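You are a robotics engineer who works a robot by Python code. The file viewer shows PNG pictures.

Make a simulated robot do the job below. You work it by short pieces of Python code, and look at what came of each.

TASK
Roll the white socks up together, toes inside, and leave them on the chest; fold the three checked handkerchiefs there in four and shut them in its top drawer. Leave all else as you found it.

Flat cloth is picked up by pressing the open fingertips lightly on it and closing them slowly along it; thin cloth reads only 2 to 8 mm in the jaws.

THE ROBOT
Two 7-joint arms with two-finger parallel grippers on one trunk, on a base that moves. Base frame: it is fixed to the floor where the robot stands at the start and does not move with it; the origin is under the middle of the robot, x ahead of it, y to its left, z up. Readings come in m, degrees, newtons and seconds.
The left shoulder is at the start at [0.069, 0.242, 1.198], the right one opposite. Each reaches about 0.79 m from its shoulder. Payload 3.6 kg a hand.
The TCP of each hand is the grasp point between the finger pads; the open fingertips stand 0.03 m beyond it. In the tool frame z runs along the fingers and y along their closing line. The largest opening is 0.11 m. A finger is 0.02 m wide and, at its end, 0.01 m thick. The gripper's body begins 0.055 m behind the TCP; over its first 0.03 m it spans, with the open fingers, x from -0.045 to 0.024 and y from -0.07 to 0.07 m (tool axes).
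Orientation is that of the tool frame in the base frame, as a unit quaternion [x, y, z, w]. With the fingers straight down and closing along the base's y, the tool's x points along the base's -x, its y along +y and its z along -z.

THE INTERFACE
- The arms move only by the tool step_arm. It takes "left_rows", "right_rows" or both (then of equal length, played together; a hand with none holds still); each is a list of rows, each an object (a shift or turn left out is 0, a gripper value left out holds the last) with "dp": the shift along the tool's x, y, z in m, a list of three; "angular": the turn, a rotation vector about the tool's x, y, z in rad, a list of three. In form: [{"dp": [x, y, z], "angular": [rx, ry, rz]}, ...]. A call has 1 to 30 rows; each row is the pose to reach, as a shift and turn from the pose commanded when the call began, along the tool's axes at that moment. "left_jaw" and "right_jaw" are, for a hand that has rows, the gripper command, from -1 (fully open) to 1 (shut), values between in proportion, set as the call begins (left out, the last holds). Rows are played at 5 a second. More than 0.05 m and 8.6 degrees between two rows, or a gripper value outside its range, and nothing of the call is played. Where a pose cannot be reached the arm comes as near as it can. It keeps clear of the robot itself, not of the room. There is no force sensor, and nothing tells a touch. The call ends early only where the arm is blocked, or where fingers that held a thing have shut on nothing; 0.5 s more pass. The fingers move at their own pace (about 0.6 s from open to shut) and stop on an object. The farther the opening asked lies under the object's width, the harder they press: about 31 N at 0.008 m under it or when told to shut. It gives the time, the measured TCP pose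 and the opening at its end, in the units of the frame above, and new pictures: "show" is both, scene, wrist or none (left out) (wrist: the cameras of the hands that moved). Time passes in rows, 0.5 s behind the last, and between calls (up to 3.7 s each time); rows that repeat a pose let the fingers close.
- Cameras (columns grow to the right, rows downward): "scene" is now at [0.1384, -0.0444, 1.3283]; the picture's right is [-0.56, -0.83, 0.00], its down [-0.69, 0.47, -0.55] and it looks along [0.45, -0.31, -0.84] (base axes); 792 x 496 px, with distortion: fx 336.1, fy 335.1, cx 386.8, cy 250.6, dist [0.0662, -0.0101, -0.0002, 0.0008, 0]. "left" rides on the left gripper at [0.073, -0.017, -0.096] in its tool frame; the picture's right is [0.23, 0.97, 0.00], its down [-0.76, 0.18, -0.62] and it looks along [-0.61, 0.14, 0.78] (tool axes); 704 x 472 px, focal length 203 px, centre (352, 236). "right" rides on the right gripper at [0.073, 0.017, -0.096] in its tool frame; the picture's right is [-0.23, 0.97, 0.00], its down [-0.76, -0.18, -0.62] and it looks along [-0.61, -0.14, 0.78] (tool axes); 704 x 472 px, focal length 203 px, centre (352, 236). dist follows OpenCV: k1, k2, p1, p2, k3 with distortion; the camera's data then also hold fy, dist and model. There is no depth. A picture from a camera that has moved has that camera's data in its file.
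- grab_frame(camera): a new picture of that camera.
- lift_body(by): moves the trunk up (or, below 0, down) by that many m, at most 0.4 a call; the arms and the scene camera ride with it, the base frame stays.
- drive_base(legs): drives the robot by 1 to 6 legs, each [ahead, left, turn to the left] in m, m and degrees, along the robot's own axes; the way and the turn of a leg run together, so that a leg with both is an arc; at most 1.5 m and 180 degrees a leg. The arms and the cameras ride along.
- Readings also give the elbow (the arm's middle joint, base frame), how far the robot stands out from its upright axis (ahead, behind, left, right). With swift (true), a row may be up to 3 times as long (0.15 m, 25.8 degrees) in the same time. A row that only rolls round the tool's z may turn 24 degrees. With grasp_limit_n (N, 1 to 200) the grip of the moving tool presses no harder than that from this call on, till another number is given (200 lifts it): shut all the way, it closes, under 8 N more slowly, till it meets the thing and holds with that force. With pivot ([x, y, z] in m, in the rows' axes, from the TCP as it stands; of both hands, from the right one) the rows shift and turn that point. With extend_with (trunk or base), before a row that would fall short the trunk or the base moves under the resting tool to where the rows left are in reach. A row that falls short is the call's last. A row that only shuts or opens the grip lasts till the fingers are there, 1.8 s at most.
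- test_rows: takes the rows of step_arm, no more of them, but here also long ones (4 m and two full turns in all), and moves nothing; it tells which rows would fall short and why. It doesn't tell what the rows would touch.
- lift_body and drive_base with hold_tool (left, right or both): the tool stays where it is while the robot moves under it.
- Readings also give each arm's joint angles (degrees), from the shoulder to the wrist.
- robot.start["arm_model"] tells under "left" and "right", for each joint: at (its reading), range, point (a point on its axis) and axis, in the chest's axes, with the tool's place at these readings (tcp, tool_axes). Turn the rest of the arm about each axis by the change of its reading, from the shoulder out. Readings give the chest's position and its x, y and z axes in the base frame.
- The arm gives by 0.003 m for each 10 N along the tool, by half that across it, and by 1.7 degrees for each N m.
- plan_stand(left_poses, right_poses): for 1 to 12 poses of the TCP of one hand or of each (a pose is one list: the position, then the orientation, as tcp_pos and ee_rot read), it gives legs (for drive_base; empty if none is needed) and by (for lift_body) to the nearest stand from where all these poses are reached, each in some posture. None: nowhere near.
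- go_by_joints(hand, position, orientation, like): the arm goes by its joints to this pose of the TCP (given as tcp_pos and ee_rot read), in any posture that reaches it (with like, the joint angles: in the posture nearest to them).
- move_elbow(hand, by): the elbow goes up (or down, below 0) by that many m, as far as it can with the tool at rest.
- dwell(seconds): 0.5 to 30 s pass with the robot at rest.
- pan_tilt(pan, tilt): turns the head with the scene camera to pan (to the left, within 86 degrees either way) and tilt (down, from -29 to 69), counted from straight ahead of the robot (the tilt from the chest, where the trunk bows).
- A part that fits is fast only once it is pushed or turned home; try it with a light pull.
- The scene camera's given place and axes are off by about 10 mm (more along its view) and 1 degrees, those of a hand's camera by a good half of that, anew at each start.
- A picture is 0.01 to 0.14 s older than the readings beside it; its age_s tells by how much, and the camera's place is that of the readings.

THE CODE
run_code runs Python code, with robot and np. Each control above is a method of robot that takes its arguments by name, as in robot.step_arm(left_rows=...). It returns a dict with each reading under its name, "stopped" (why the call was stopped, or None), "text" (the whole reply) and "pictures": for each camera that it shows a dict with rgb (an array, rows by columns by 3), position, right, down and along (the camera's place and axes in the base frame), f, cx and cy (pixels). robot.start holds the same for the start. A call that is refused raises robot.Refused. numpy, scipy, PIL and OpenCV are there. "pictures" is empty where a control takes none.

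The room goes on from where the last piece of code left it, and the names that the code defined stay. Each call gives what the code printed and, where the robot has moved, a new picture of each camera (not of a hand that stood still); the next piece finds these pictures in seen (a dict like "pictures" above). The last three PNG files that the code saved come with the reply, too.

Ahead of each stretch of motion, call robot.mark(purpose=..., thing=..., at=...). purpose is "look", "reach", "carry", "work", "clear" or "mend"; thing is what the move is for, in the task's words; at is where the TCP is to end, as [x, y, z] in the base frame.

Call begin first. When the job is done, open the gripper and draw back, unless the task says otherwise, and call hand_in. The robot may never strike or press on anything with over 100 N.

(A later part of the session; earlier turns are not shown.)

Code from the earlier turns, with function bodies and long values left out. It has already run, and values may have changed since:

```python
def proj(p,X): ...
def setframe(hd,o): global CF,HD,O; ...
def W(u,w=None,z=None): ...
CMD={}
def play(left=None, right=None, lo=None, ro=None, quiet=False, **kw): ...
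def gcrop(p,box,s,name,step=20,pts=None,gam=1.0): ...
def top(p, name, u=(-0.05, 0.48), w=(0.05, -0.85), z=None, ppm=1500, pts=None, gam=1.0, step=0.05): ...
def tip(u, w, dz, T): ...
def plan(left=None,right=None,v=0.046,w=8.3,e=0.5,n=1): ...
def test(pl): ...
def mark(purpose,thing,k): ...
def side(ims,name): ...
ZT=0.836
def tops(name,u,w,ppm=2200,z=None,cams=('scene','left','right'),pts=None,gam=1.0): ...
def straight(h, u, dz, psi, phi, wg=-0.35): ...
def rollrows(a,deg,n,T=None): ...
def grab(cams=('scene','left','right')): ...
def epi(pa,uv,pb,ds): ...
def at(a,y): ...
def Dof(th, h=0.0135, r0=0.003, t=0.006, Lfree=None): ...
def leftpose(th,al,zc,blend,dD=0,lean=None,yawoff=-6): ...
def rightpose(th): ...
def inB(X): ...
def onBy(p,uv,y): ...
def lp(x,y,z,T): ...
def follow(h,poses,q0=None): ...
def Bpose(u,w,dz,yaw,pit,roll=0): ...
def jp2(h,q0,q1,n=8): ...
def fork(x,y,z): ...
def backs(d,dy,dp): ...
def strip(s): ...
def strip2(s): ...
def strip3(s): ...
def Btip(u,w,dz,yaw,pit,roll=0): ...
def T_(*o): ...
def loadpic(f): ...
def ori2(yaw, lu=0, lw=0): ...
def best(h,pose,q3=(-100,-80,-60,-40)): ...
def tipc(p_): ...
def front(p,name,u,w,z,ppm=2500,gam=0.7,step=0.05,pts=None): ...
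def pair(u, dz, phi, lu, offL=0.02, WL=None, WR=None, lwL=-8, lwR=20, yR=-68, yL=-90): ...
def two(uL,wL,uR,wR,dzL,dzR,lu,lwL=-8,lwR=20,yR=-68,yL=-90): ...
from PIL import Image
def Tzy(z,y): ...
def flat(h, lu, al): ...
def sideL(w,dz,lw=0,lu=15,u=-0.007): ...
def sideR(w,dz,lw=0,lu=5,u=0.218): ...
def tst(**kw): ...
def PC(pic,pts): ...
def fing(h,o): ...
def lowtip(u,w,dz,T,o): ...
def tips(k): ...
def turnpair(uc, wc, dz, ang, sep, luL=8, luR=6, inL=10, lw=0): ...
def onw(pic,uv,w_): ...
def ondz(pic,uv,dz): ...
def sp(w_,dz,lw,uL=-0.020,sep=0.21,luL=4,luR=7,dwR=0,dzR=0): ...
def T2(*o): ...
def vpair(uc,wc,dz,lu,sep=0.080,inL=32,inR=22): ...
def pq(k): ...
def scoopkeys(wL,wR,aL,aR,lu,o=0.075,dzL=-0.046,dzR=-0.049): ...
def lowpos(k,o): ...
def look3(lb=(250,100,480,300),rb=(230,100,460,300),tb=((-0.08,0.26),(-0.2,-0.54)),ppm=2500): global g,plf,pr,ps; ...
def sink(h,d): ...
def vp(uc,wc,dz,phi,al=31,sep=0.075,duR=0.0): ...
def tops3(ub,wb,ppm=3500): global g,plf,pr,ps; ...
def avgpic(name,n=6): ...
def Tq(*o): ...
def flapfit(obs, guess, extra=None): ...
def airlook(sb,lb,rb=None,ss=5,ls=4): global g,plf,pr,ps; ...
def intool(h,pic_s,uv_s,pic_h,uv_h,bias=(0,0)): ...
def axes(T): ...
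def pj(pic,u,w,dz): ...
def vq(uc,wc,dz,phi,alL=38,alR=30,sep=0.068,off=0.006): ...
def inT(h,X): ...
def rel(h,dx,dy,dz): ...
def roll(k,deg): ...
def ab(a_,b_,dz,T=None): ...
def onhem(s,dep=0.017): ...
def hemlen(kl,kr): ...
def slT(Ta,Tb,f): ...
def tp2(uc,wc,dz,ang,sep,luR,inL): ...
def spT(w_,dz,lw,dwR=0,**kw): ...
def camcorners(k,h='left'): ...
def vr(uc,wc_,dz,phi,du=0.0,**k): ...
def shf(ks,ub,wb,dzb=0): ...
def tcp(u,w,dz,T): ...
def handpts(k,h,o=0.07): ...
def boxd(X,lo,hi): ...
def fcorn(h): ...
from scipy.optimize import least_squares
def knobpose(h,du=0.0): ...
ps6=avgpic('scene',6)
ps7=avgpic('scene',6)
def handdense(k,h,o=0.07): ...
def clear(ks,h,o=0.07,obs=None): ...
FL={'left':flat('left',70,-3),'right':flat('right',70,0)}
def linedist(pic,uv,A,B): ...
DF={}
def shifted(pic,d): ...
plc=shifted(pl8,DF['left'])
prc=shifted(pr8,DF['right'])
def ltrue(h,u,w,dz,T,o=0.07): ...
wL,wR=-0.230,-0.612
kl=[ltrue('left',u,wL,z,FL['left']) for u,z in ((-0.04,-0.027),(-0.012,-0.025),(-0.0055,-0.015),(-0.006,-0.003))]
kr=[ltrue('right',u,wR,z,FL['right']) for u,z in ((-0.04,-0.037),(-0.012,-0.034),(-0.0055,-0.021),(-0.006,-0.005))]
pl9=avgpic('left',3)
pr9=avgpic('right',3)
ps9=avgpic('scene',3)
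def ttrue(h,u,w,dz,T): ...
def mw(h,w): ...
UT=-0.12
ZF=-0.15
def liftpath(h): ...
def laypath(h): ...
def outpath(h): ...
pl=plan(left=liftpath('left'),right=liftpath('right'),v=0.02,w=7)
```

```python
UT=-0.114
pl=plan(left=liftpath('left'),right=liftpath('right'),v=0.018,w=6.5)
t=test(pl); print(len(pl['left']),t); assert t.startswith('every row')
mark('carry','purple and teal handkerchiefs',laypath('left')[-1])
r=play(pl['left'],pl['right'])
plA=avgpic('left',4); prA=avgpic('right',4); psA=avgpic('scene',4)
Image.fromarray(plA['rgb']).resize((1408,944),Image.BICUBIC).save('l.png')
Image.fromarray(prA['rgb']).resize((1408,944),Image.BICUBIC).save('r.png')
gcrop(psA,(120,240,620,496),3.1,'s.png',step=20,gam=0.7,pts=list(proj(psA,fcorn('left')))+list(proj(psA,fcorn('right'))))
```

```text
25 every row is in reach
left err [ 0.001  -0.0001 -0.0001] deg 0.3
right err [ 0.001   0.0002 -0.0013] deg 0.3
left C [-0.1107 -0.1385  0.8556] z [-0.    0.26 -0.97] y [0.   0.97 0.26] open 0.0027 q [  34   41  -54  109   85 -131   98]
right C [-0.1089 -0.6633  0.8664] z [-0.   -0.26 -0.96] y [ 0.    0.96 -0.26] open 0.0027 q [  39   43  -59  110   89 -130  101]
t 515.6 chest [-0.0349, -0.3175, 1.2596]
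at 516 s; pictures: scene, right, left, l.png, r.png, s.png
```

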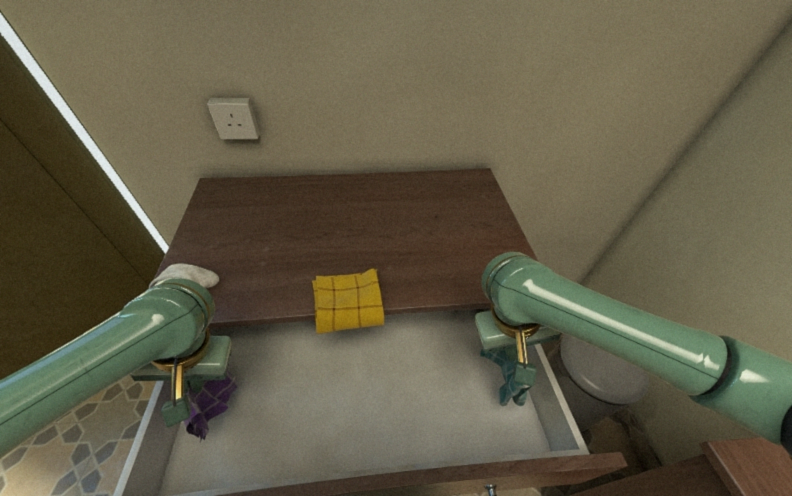

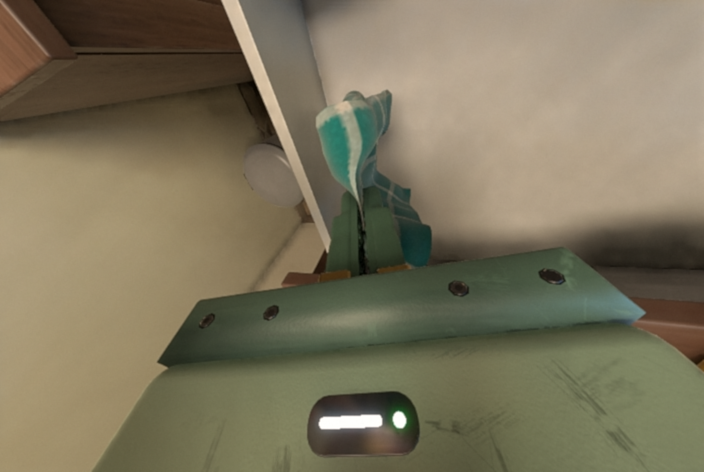

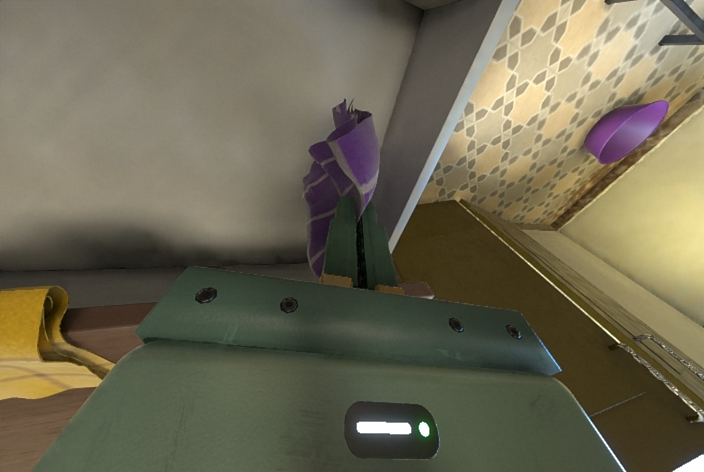

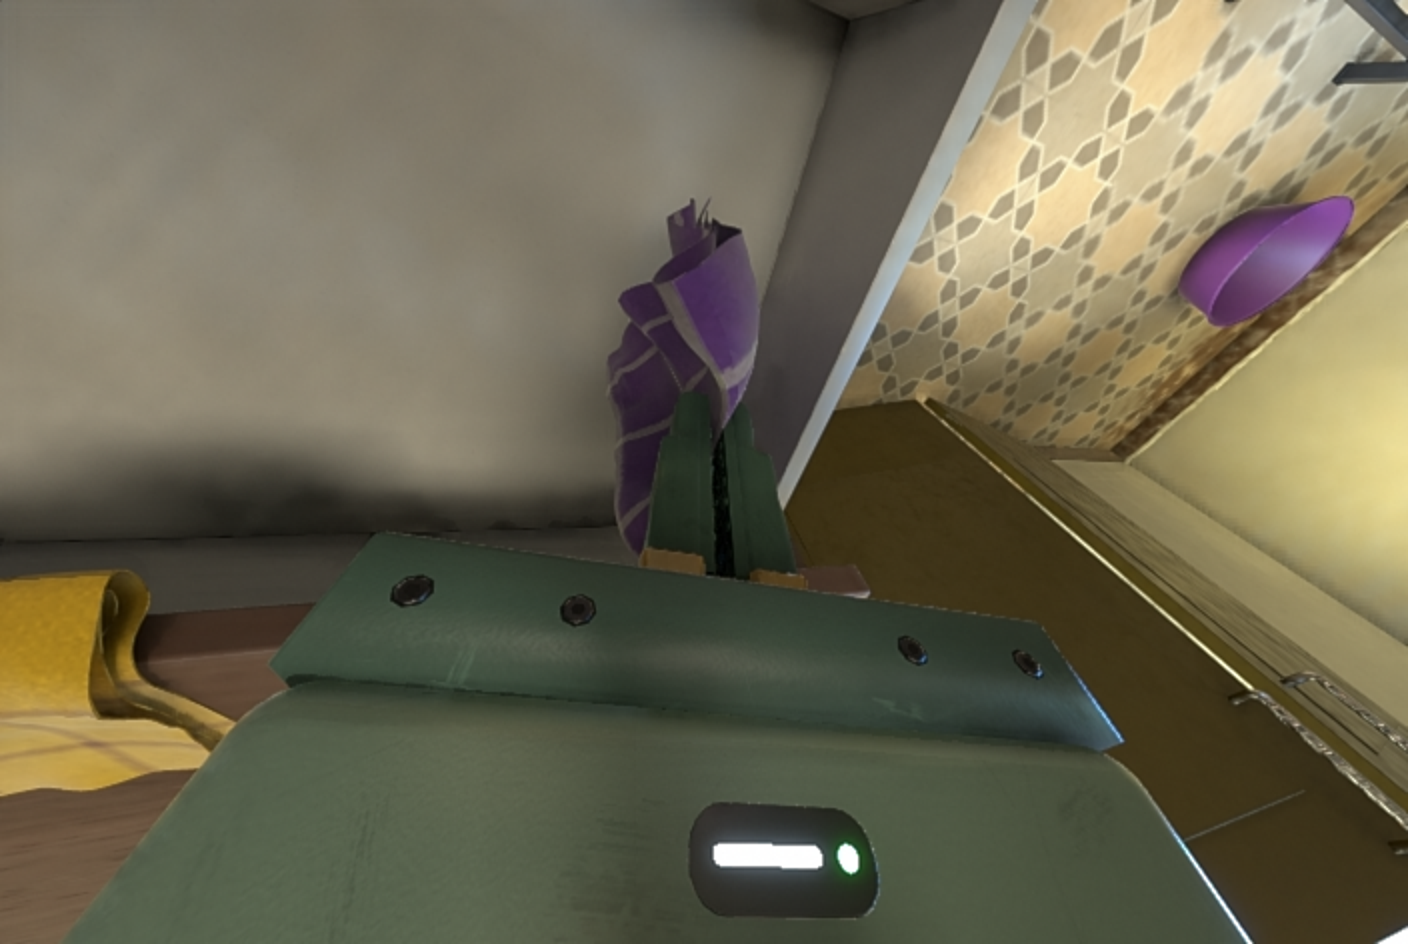

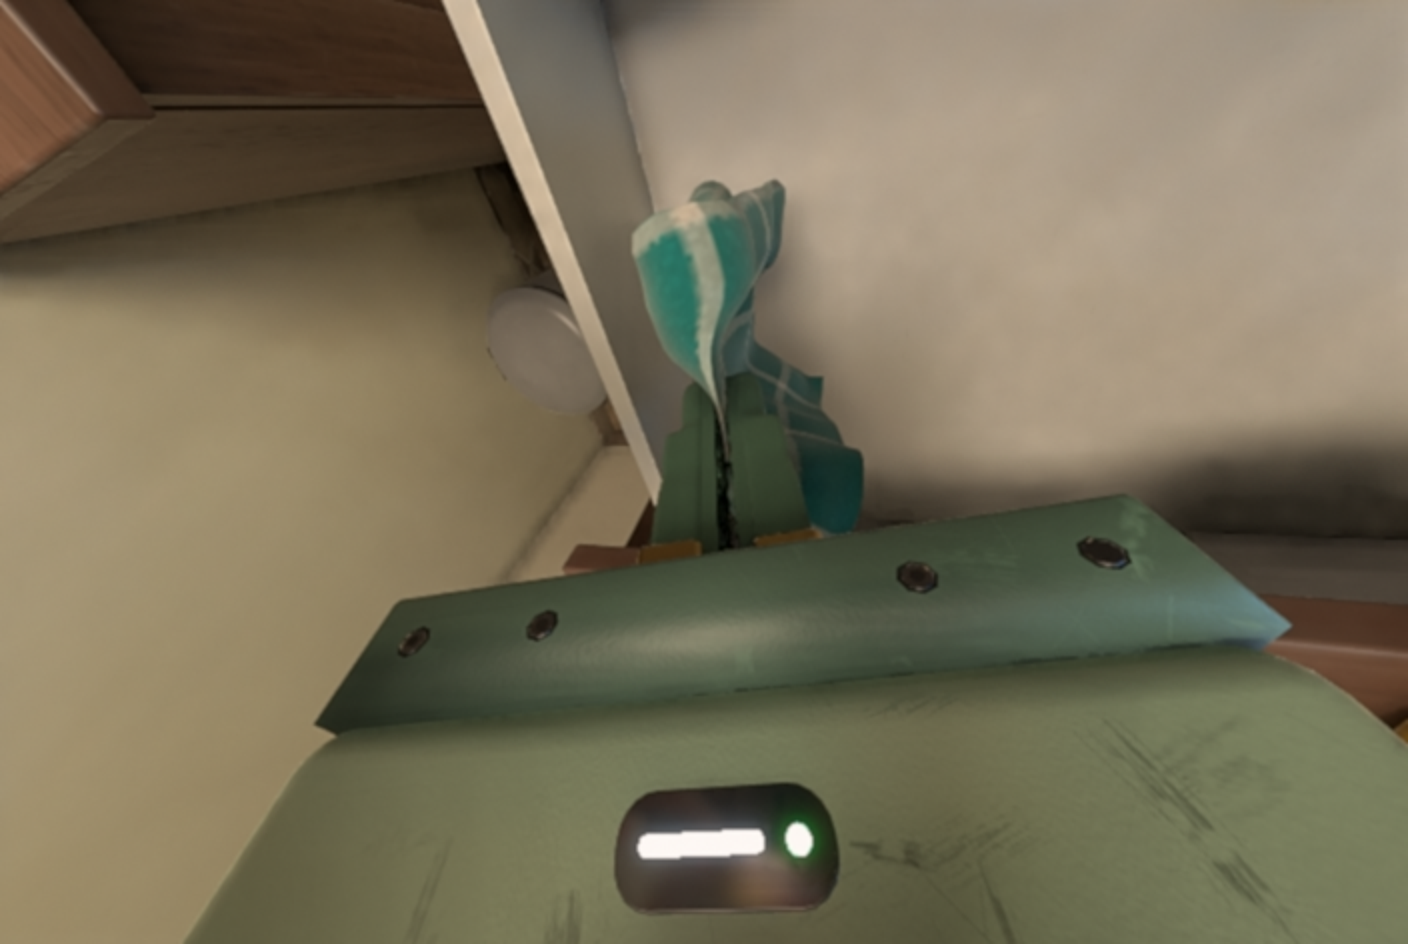

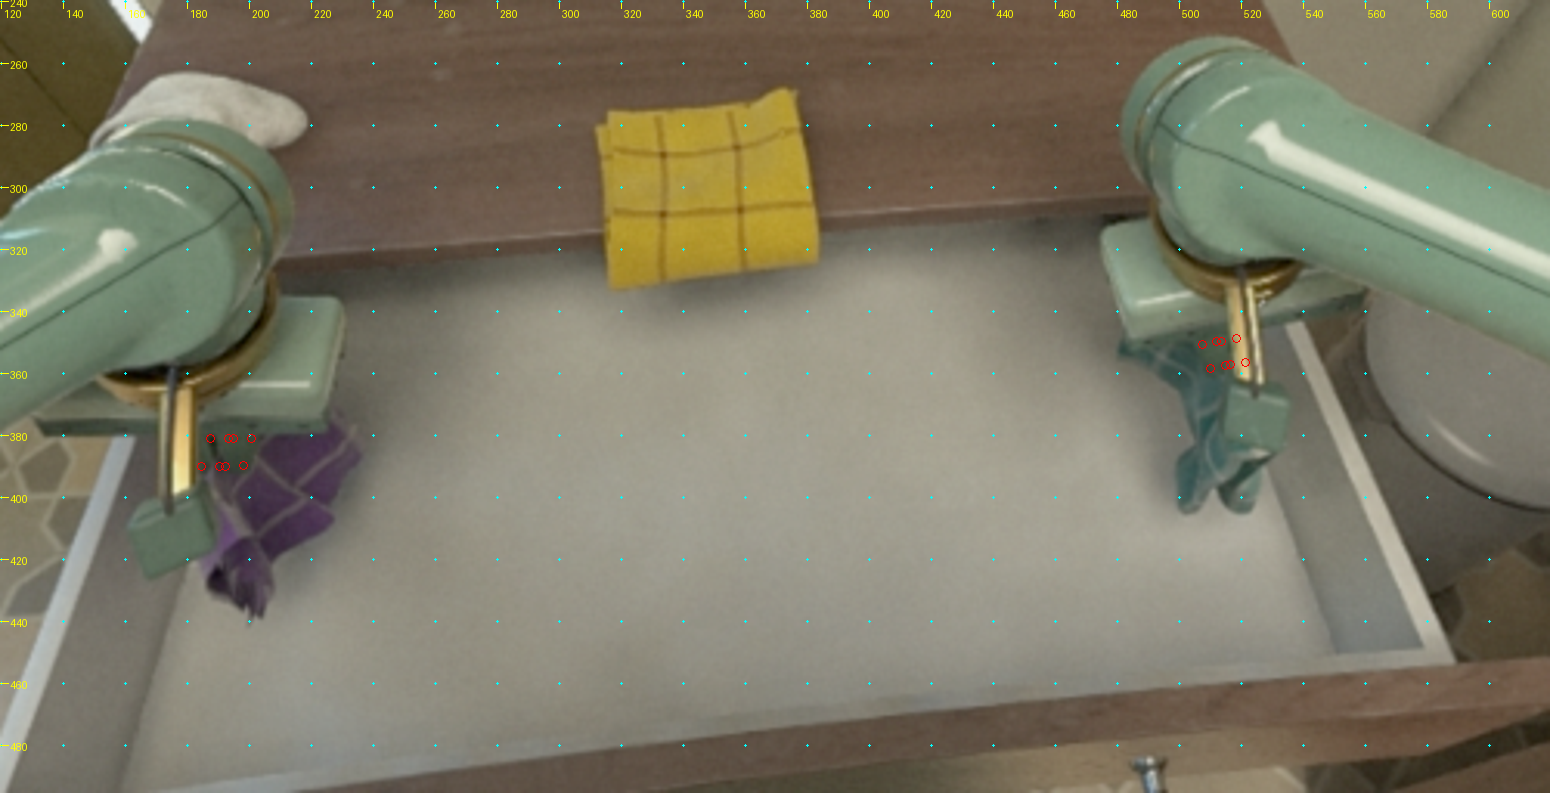

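```python
gcrop(plA,(280,0,540,320),3.2,'l.png',step=20,gam=0.55)
gcrop(prA,(200,0,460,320),3.2,'r.png',step=20,gam=0.55)
def uline(obs,x0):
    def res(x): return [linedist(p,uv,W(-0.15,x[0],ZT+x[1]),W(-0.05,x[0],ZT+x[1])) for p,uv in obs]
    s=least_squares(res,x0); return s.x.round(4),s.fun.round(1)
for nm,dl,dr in (('told',np.zeros(3),np.zeros(3)),('DF',DF['left'],DF['right'])):
    a=shifted(plA,dl); b=shifted(prA,dr)
    print(nm,'L top',uline([(a,(500,0)),(a,(390,250)),(ps6,(179.5,332)),(ps6,(129,476))],(-0.058,-0.05)))
    print(nm,'L floor',uline([(a,(424,10)),(a,(380,150)),(ps6,(208,330)),(ps6,(164.5,470))],(-0.058,-0.15)))
    print(nm,'R top',uline([(b,(238,0)),(b,(330,243)),(ps6,(517.5,307)),(ps6,(569.5,428))],(-0.738,-0.05)))
    print(nm,'R floor',uline([(b,(302,0)),(b,(327,105)),(ps6,(500,316)),(ps6,(542,428))],(-0.738,-0.15)))
    print(pj(a,0,0,0),pj(a,0,0,-0.021),pj(b,0,-0.798,0),pj(b,0,-0.798,-0.021))
im=Image.new('RGB',(1500,800))
gcrop(psA,(170,360,245,450),8.8,'a.png',step=10,gam=0.5); gcrop(psA,(470,330,545,420),8.8,'b.png',step=10,gam=0.5)
im.paste(Image.open('a.png'),(0,0)); im.paste(Image.open('b.png'),(750,0)); im.save('s.png')
Image.open('l.png').save('l2.png'); Image.open('r.png').save('r2.png'); im.save('s2.png')
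```

```text
told L top (array([-0.0631, -0.0424]), array([ 1. , -2. , -1.2,  0.9]))
told L floor (array([-0.0356, -0.1944]), array([-0.8,  1.1,  0.1, -0.1]))
told R top (array([-0.7346, -0.0421]), array([-0.6,  1.2, -0.1,  0. ]))
told R floor (array([-0.7262, -0.1189]), array([-0.8,  1. ,  0.2, -0.2]))
[[436.3 296.5]] [[427.5 282.5]] [[280.3 283.8]] [[288.6 270.6]]
DF L top (array([-0.0887,  0.0021]), array([ 1. , -2. , -1.1,  0.8]))
DF L floor (array([ 0.1289, -0.5241]), array([-0.8,  1.1, -0.1,  0.1]))
DF R top (array([-0.7537, -0.0777]), array([-0.6,  1.2, -0. ,  0. ]))
DF R floor (array([-0.7058, -0.0747]), array([-0.8,  1. ,  0.2, -0.1]))
[[429.9 295. ]] [[421.5 281.2]] [[279.1 291.1]] [[287.5 277.4]]
at 516 s; pictures: l2.png, r2.png, s2.png
```

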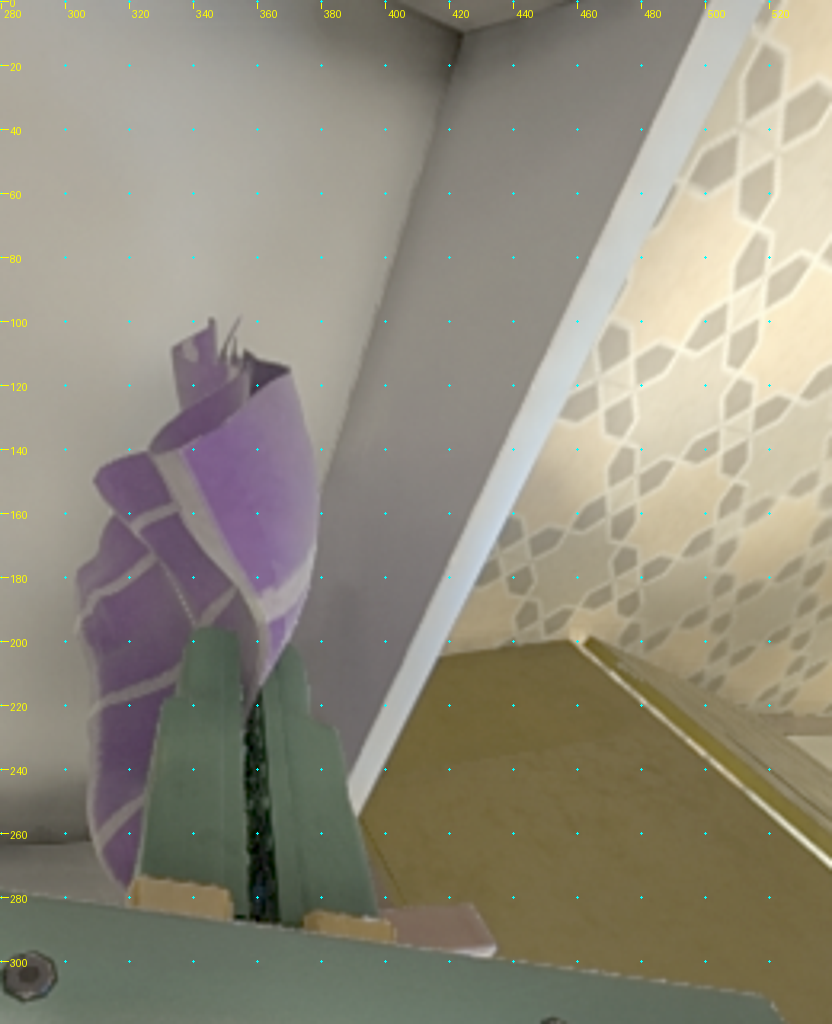

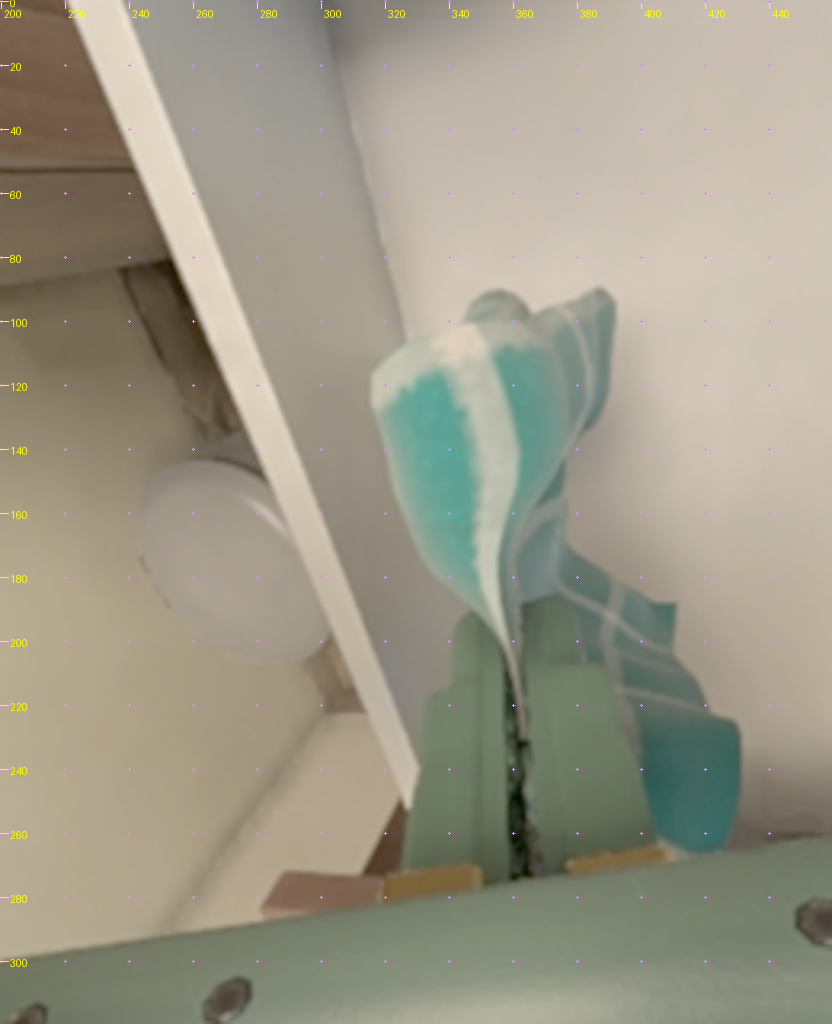

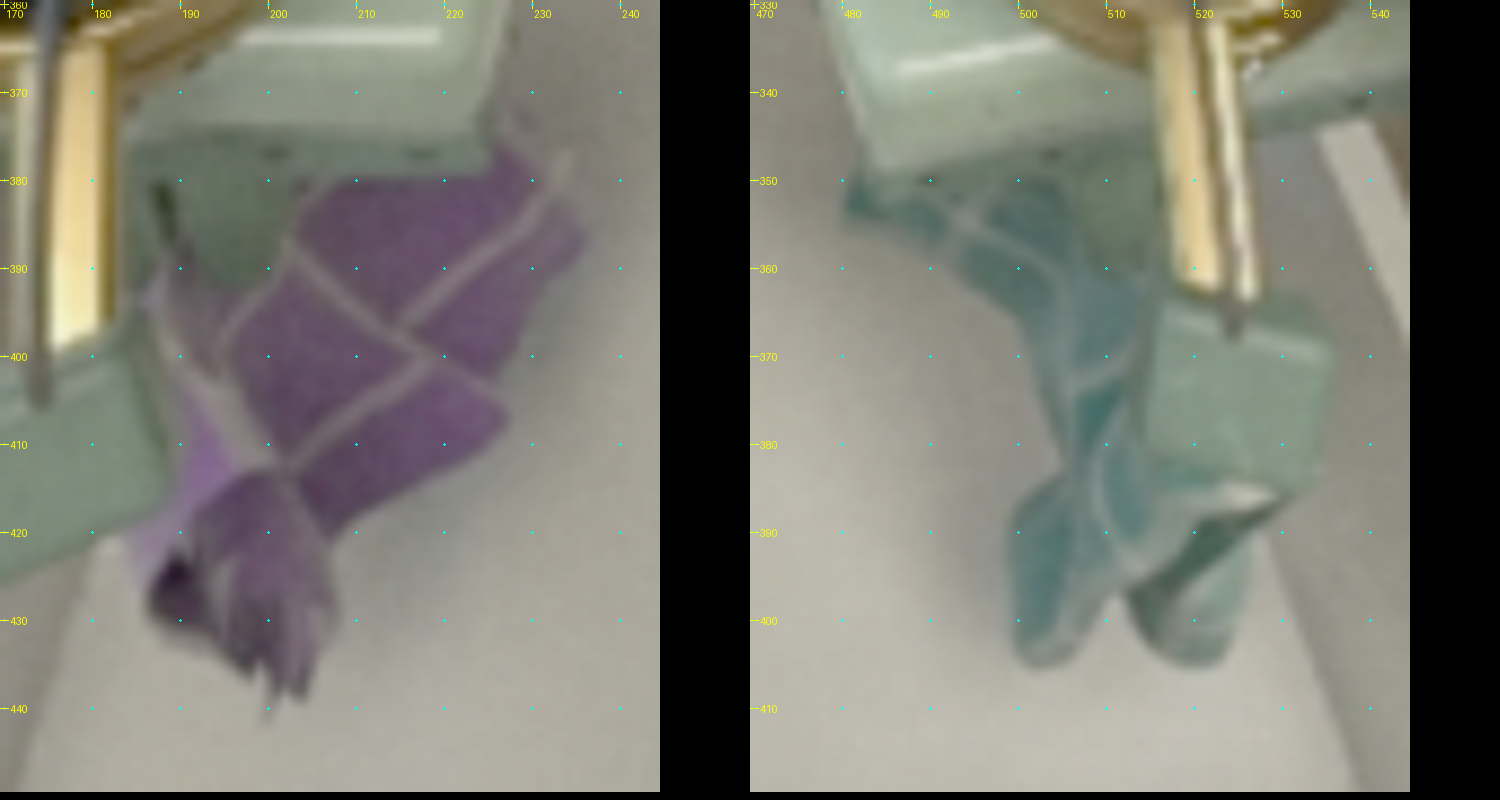

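```python
def wline(obs,x0):
    def res(x): return [linedist(p,uv,W(x[0],-0.3,ZT+x[1]),W(x[0],-0.5,ZT+x[1])) for p,uv in obs]
    s=least_squares(res,x0); return s.x.round(4),s.fun.round(1)
gcrop(plA,(0,230,340,330),4.4,'l.png',step=20,gam=0.55)
gcrop(prA,(400,230,704,330),4.4,'r.png',step=20,gam=0.55)
print('L',wline([(plc,(296,0)),(plc,(285.5,185)),(plA,(20,270)),(plA,(300,263))],(0.1,-0.15)))
print('R',wline([(prc,(404,0)),(prc,(413.5,260)),(prA,(440,260)),(prA,(690,269.5))],(0.1,-0.15)))
print('front corner',onw(plA,(424,10),-0.063))
print('floor edge on wall',[onw(plA,uv,-0.063).round(3) for uv in ((424,10),(380,150))],[onw(prA,uv,-0.7346).round(3) for uv in ((302,0),(327,105))])
```

```text
L (array([ 0.1011, -0.1562]), array([ 0.2, -0.3,  0.6, -0.9]))
R (array([ 0.1107, -0.1523]), array([ 0.8, -1.8,  0.5, -0.4]))
front corner [-0.2406 -0.063  -0.1351]
floor edge on wall [array([-0.241, -0.063, -0.135]), array([-0.119, -0.063, -0.14 ])] [array([-0.238, -0.735, -0.142]), array([-0.156, -0.735, -0.136])]
at 516 s; pictures: l.png, r.png
```

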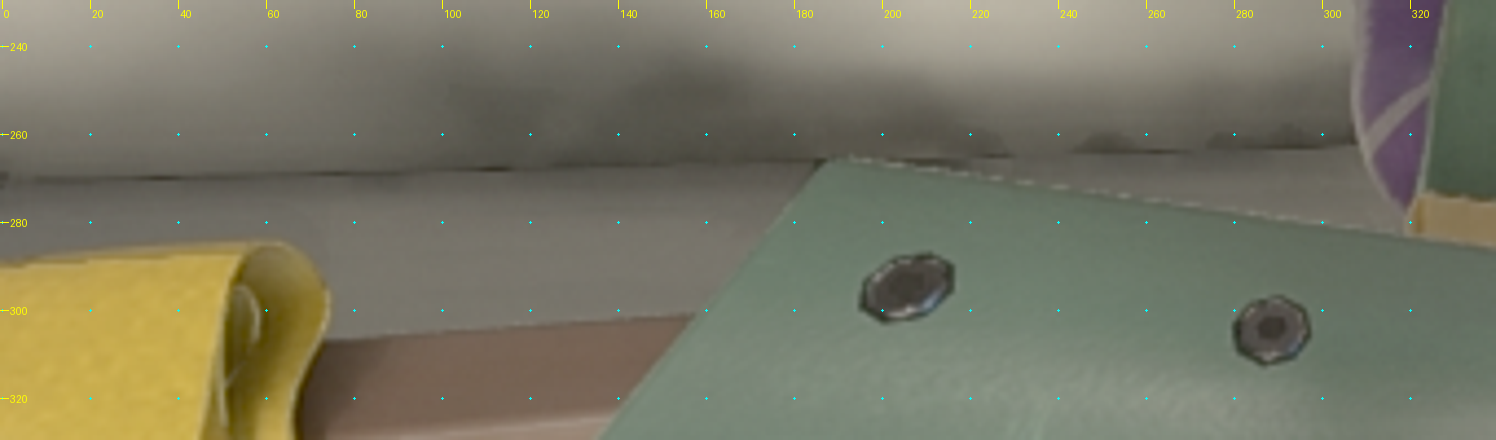

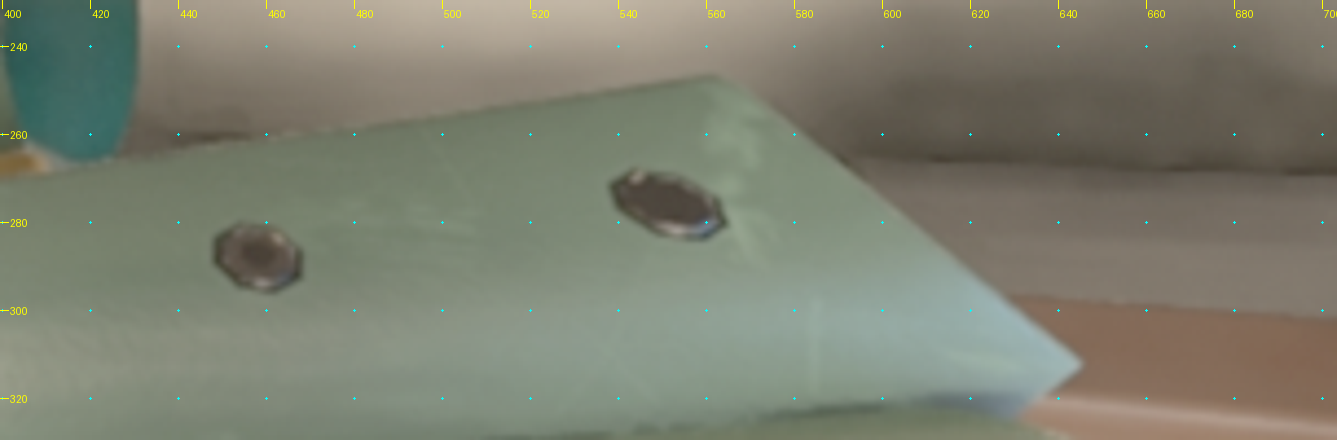

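```python
ZF=-0.148
def lp(h,lst,u=None): return [tip(UT if u is None else u,mw(h,w),dz,flat(h,lu,-90)) for w,dz,lu in lst]
A1=[(-0.113,-0.020,14),(-0.116,-0.033,15),(-0.145,-0.047,20),(-0.185,-0.068,28)]
A2=[(-0.222,-0.096,36),(-0.252,-0.122,42)]
UT=-0.112
pl=plan(left=lp('left',A1),v=0.011,w=4); t=test(pl); print(len(pl['left']),t); assert t.startswith('every row')
print(clear(pl['left'],'left',0.003))
mark('carry','purple handkerchief',lp('left',A2)[-1])
r=play(pl['left'])
plB=avgpic('left',4); psB=avgpic('scene',4); prB=avgpic('right',3)
gcrop(plB,(200,0,620,320),3.2,'l.png',step=20,gam=0.55)
gcrop(psB,(150,330,330,480),6,'s.png',step=10,gam=0.55)
```

```text
16 every row is in reach
{'panel': (0.062, 15), 'wl': (0.048, 4), 'wr': (0.427, 15), 'slab': (0.067, 15), 'floor': (0.077, 15)}
left err [ 0.0008 -0.0001 -0.0003] deg 0.3
left C [-0.1112 -0.1992  0.7942] z [ 0.    0.47 -0.88] y [-0.    0.88  0.47] open 0.0027 q [  34   23  -62   91   74 -141  108]
t 519.9 chest [-0.0346, -0.3173, 1.2596]
at 520 s; pictures: scene, left, l.png, s.png
```

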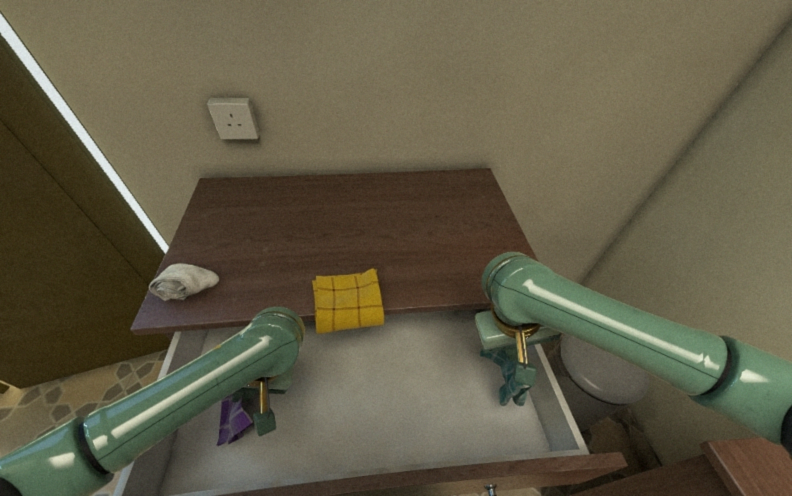

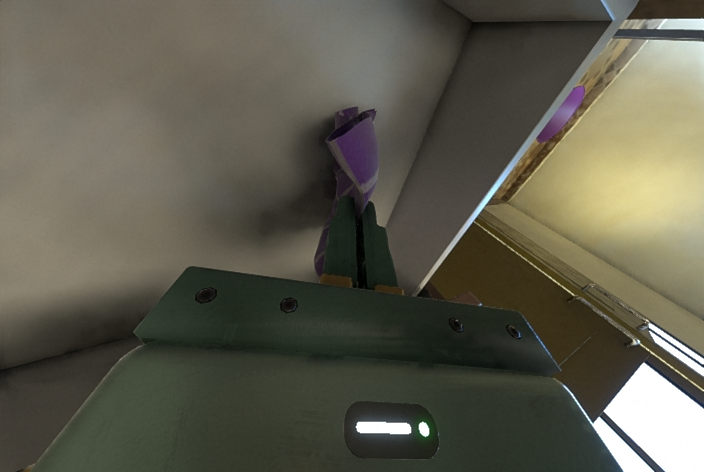

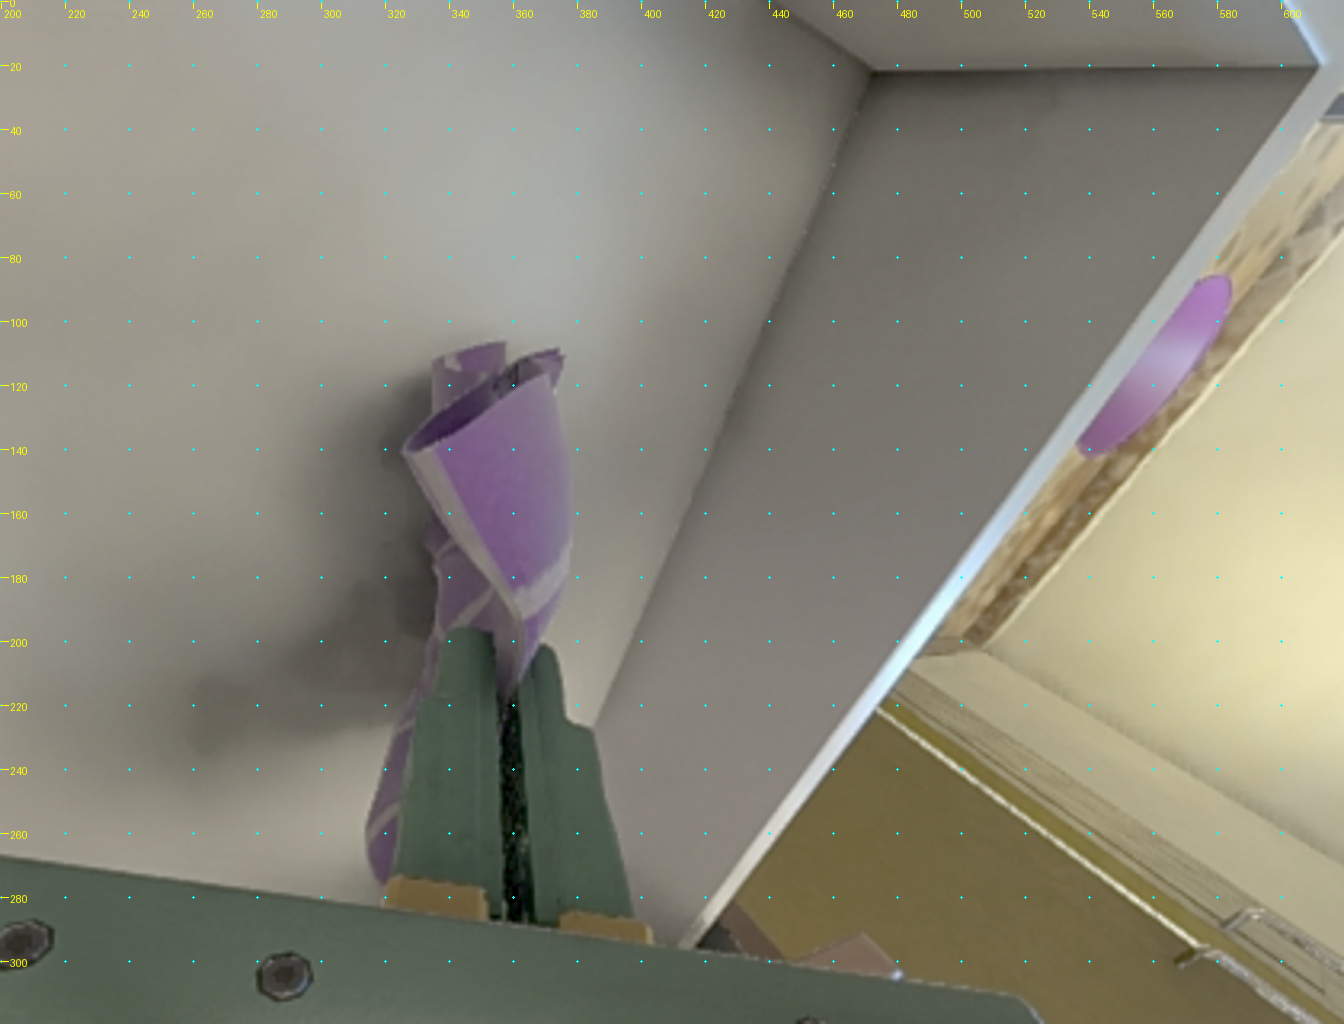

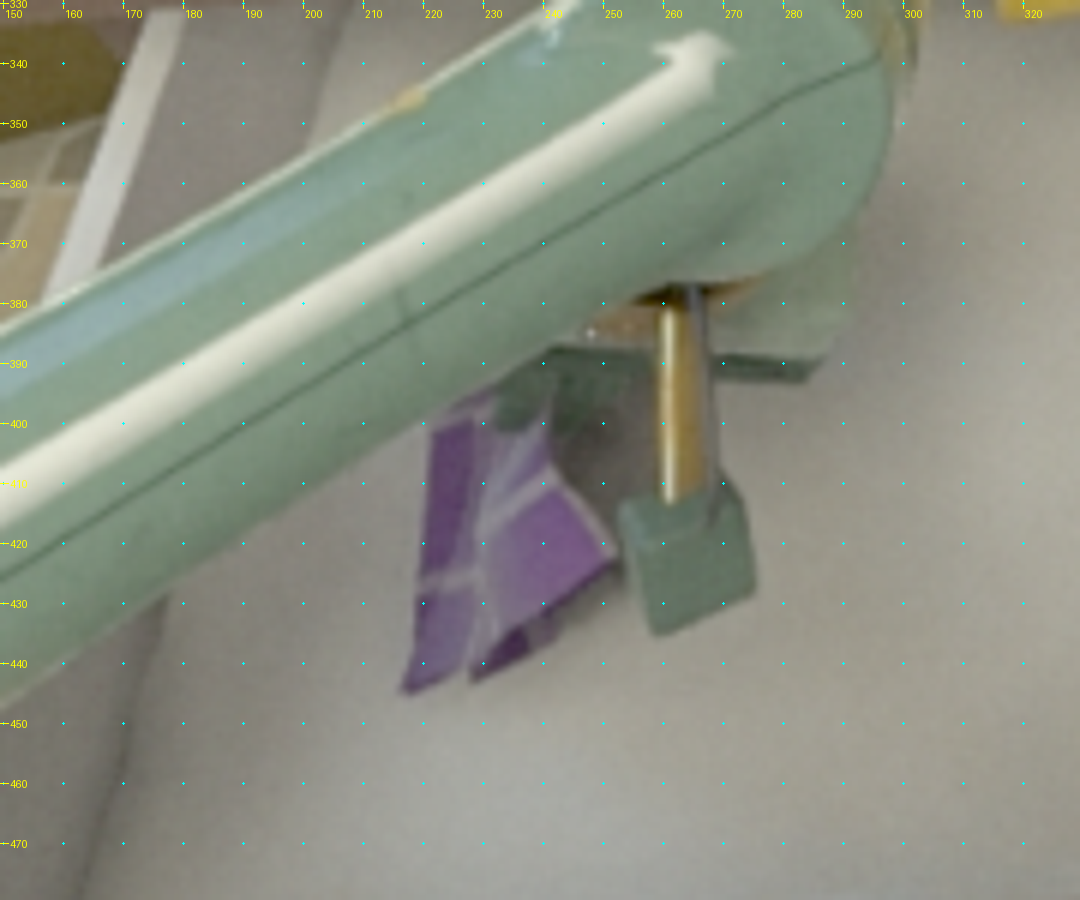

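```python
print('corner',Tq((plA,(424,10.5)),(plB,(472.3,21.7))))
print('slab corner',Tq((plA,(434.5,296)),(plB,(480,304))),pj(plB,0,0,0))
print('top corner',Tq((plB,(611.5,20.5)),(plB,(611.5,20.5)),(ps7,(120,500))) if 0 else onw(plB,(611.5,20.5),-0.06))
print('floor line',uline([(plA,(424,10.5)),(plA,(380,150)),(plB,(472.3,21.7)),(plB,(385,226))],(-0.058,-0.15)))
print('floor line+scene',uline([(plB,(472.3,21.7)),(plB,(385,226)),(ps6,(208,330)),(ps6,(164.5,470))],(-0.058,-0.15)))
print('top line',uline([(plA,(500,0)),(plA,(390,250)),(plB,(611.5,20.5)),(plB,(411,296))],(-0.058,-0.05)))
print('tail corner',Tq((plB,(375.5,110)),(psB,(216.5,445))))
```

```text
corner (array([-0.243, -0.055, -0.151]), array([1.4, 1.5]))
slab corner (array([ 0.002, -0.002, -0.001]), array([1.1, 1. ])) [[482.7 302.4]]
top corner [-0.2399 -0.06   -0.0506]
floor line (array([-0.056 , -0.1513]), array([-0.8,  1.2, -0.7,  1.2]))
floor line+scene (array([-0.0578, -0.1496]), array([-0.7,  1.2,  0.2, -0.2]))
top line (array([-0.0545, -0.0534]), array([ 1. , -2. , -0.9,  2.3]))
tail corner (array([-0.165, -0.135, -0.148]), array([2. , 0.9]))
at 520 s; pictures: none, as the robot has not moved
```

```python
ZF=-0.151
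A2=[(-0.222,-0.098,36),(-0.253,-0.127,43)]
pl=plan(left=lp('left',A2),v=0.011,w=4); t=test(pl); print(len(pl['left']),t); assert t.startswith('every row')
print(clear(pl['left'],'left',0.003))
print('yellow',min(boxd(handdense(k,'left',0.003),(-0.042,-0.455,-0.027),(0.1,-0.315,0.02)) for k in pl['left']))
r=play(pl['left'])
plC=avgpic('left',4); psC=avgpic('scene',4); prC=avgpic('right',3)
gcrop(plC,(200,0,620,320),3.2,'l.png',step=20,gam=0.55)
gcrop(psC,(180,300,400,480),5,'s.png',step=10,gam=0.55)
```

```text
12 every row is in reach
{'panel': (0.024, 10), 'wl': (0.121, 0), 'wr': (0.268, 11), 'slab': (0.064, 9), 'floor': (0.015, 11)}
yellow 0.021999999999999957
left err [ 0.0002 -0.0007 -0.0009] deg 0.3
left C [-0.1118 -0.2741  0.73  ] z [-0.    0.68 -0.73] y [-0.    0.73  0.68] open 0.0027 q [  38   -2  -74   51   60 -132  107]
t 523.3 chest [-0.0346, -0.3174, 1.2596]
at 523 s; pictures: scene, left, l.png, s.png
```

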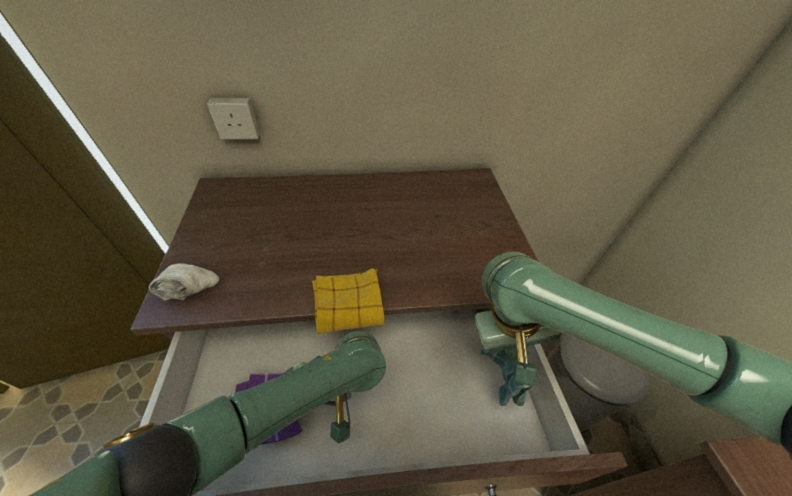

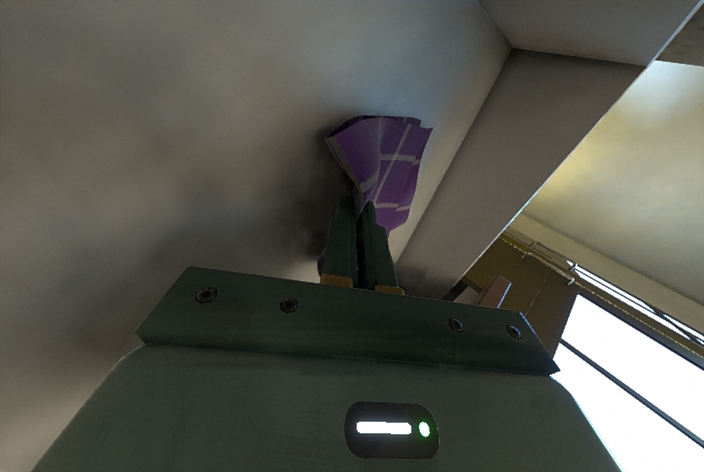

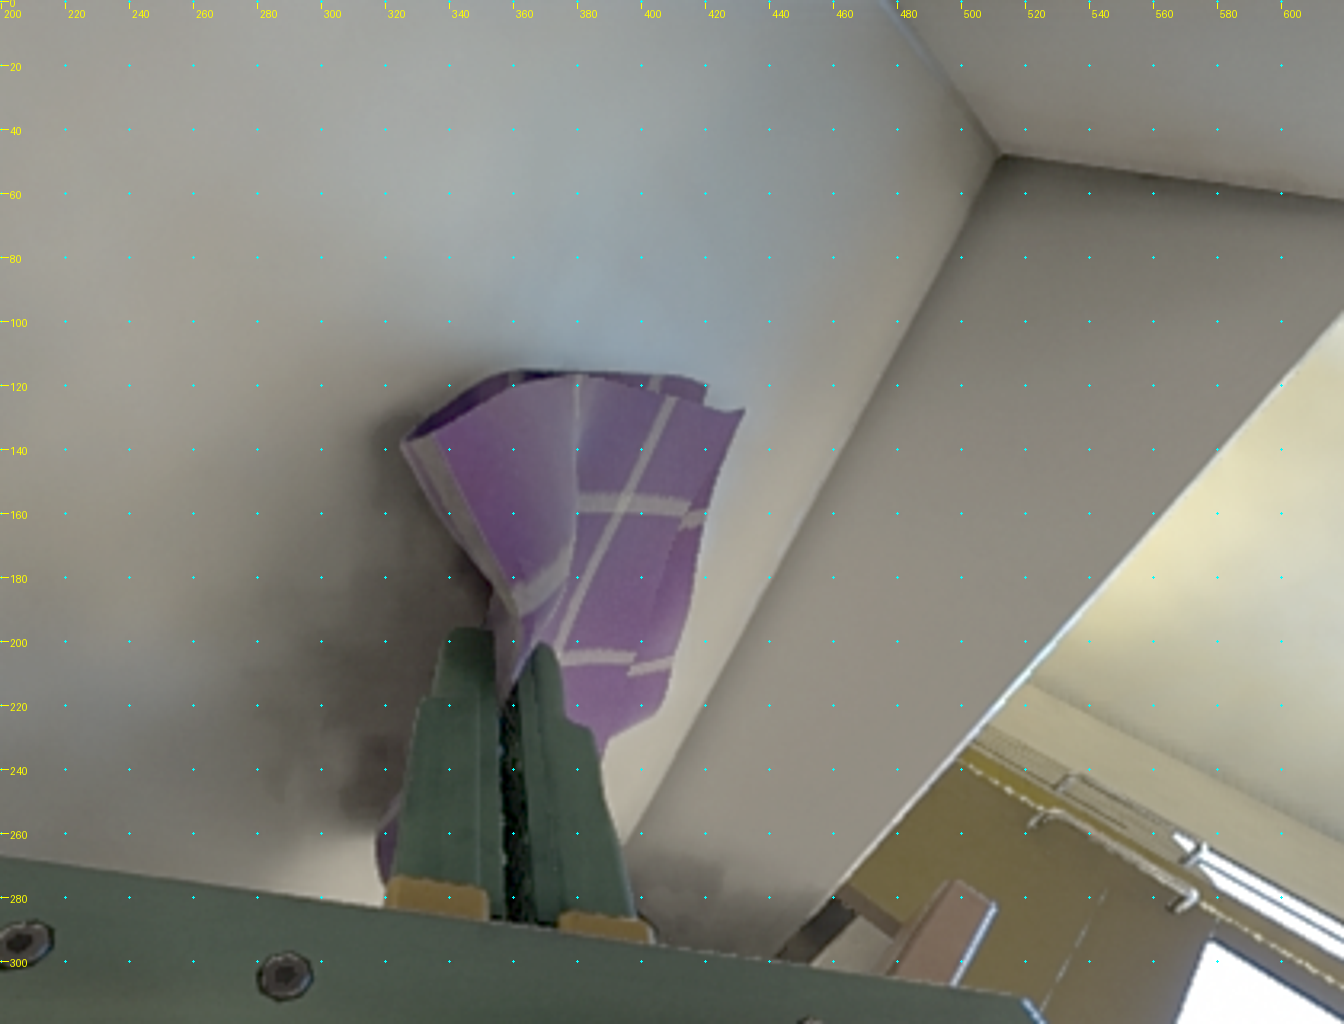

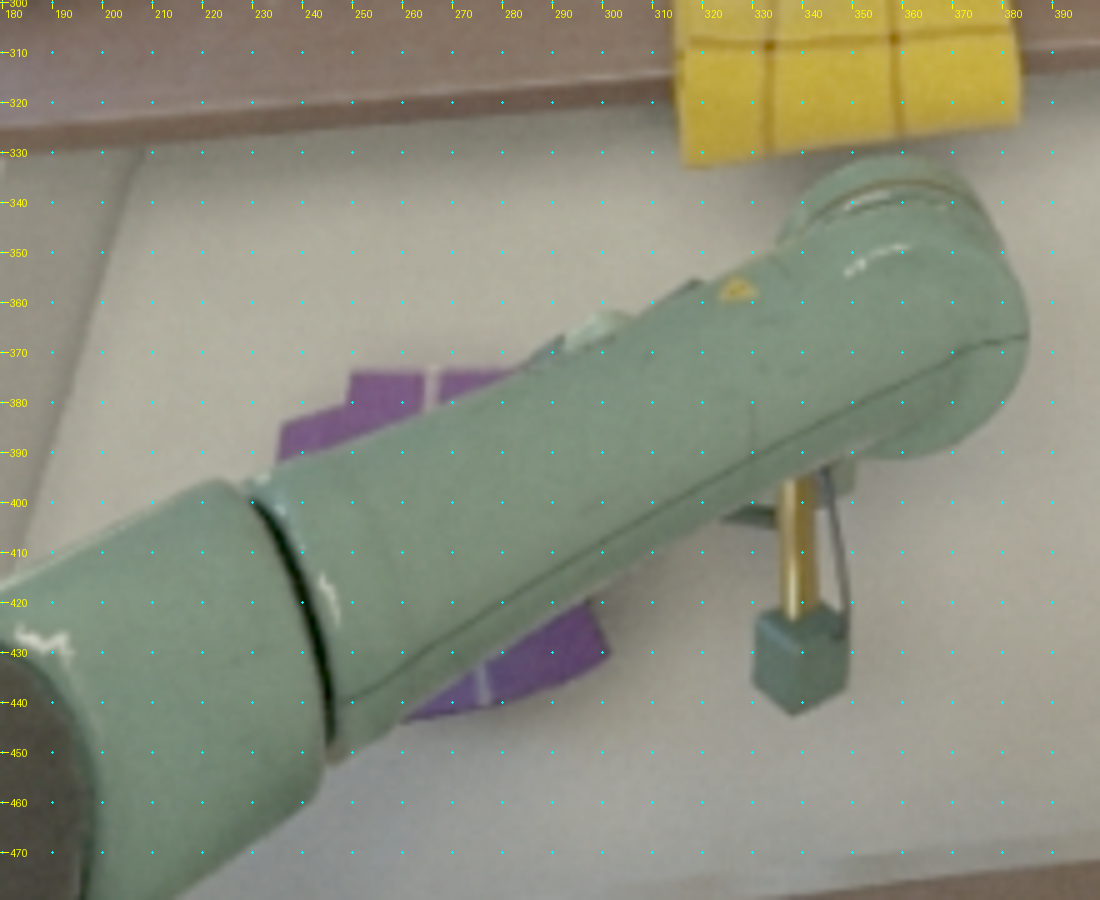

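```python
top(plC,'l.png',(-0.22,0.0),(-0.08,-0.32),ZT+ZF+0.006,4000,gam=0.5,step=0.02)
top(psC,'s.png',(-0.22,0.0),(-0.08,-0.32),ZT+ZF+0.006,4000,gam=0.6,step=0.02)
print(Tq((plB,(472.3,21.7)),(plC,(512,48))),Tq((plA,(424,10.5)),(plC,(512,48))))
```

```text
(array([-0.24 , -0.06 , -0.147]), array([1.1, 1. ])) (array([-0.242, -0.057, -0.148]), array([2.4, 2.3]))
at 523 s; pictures: l.png, s.png
```

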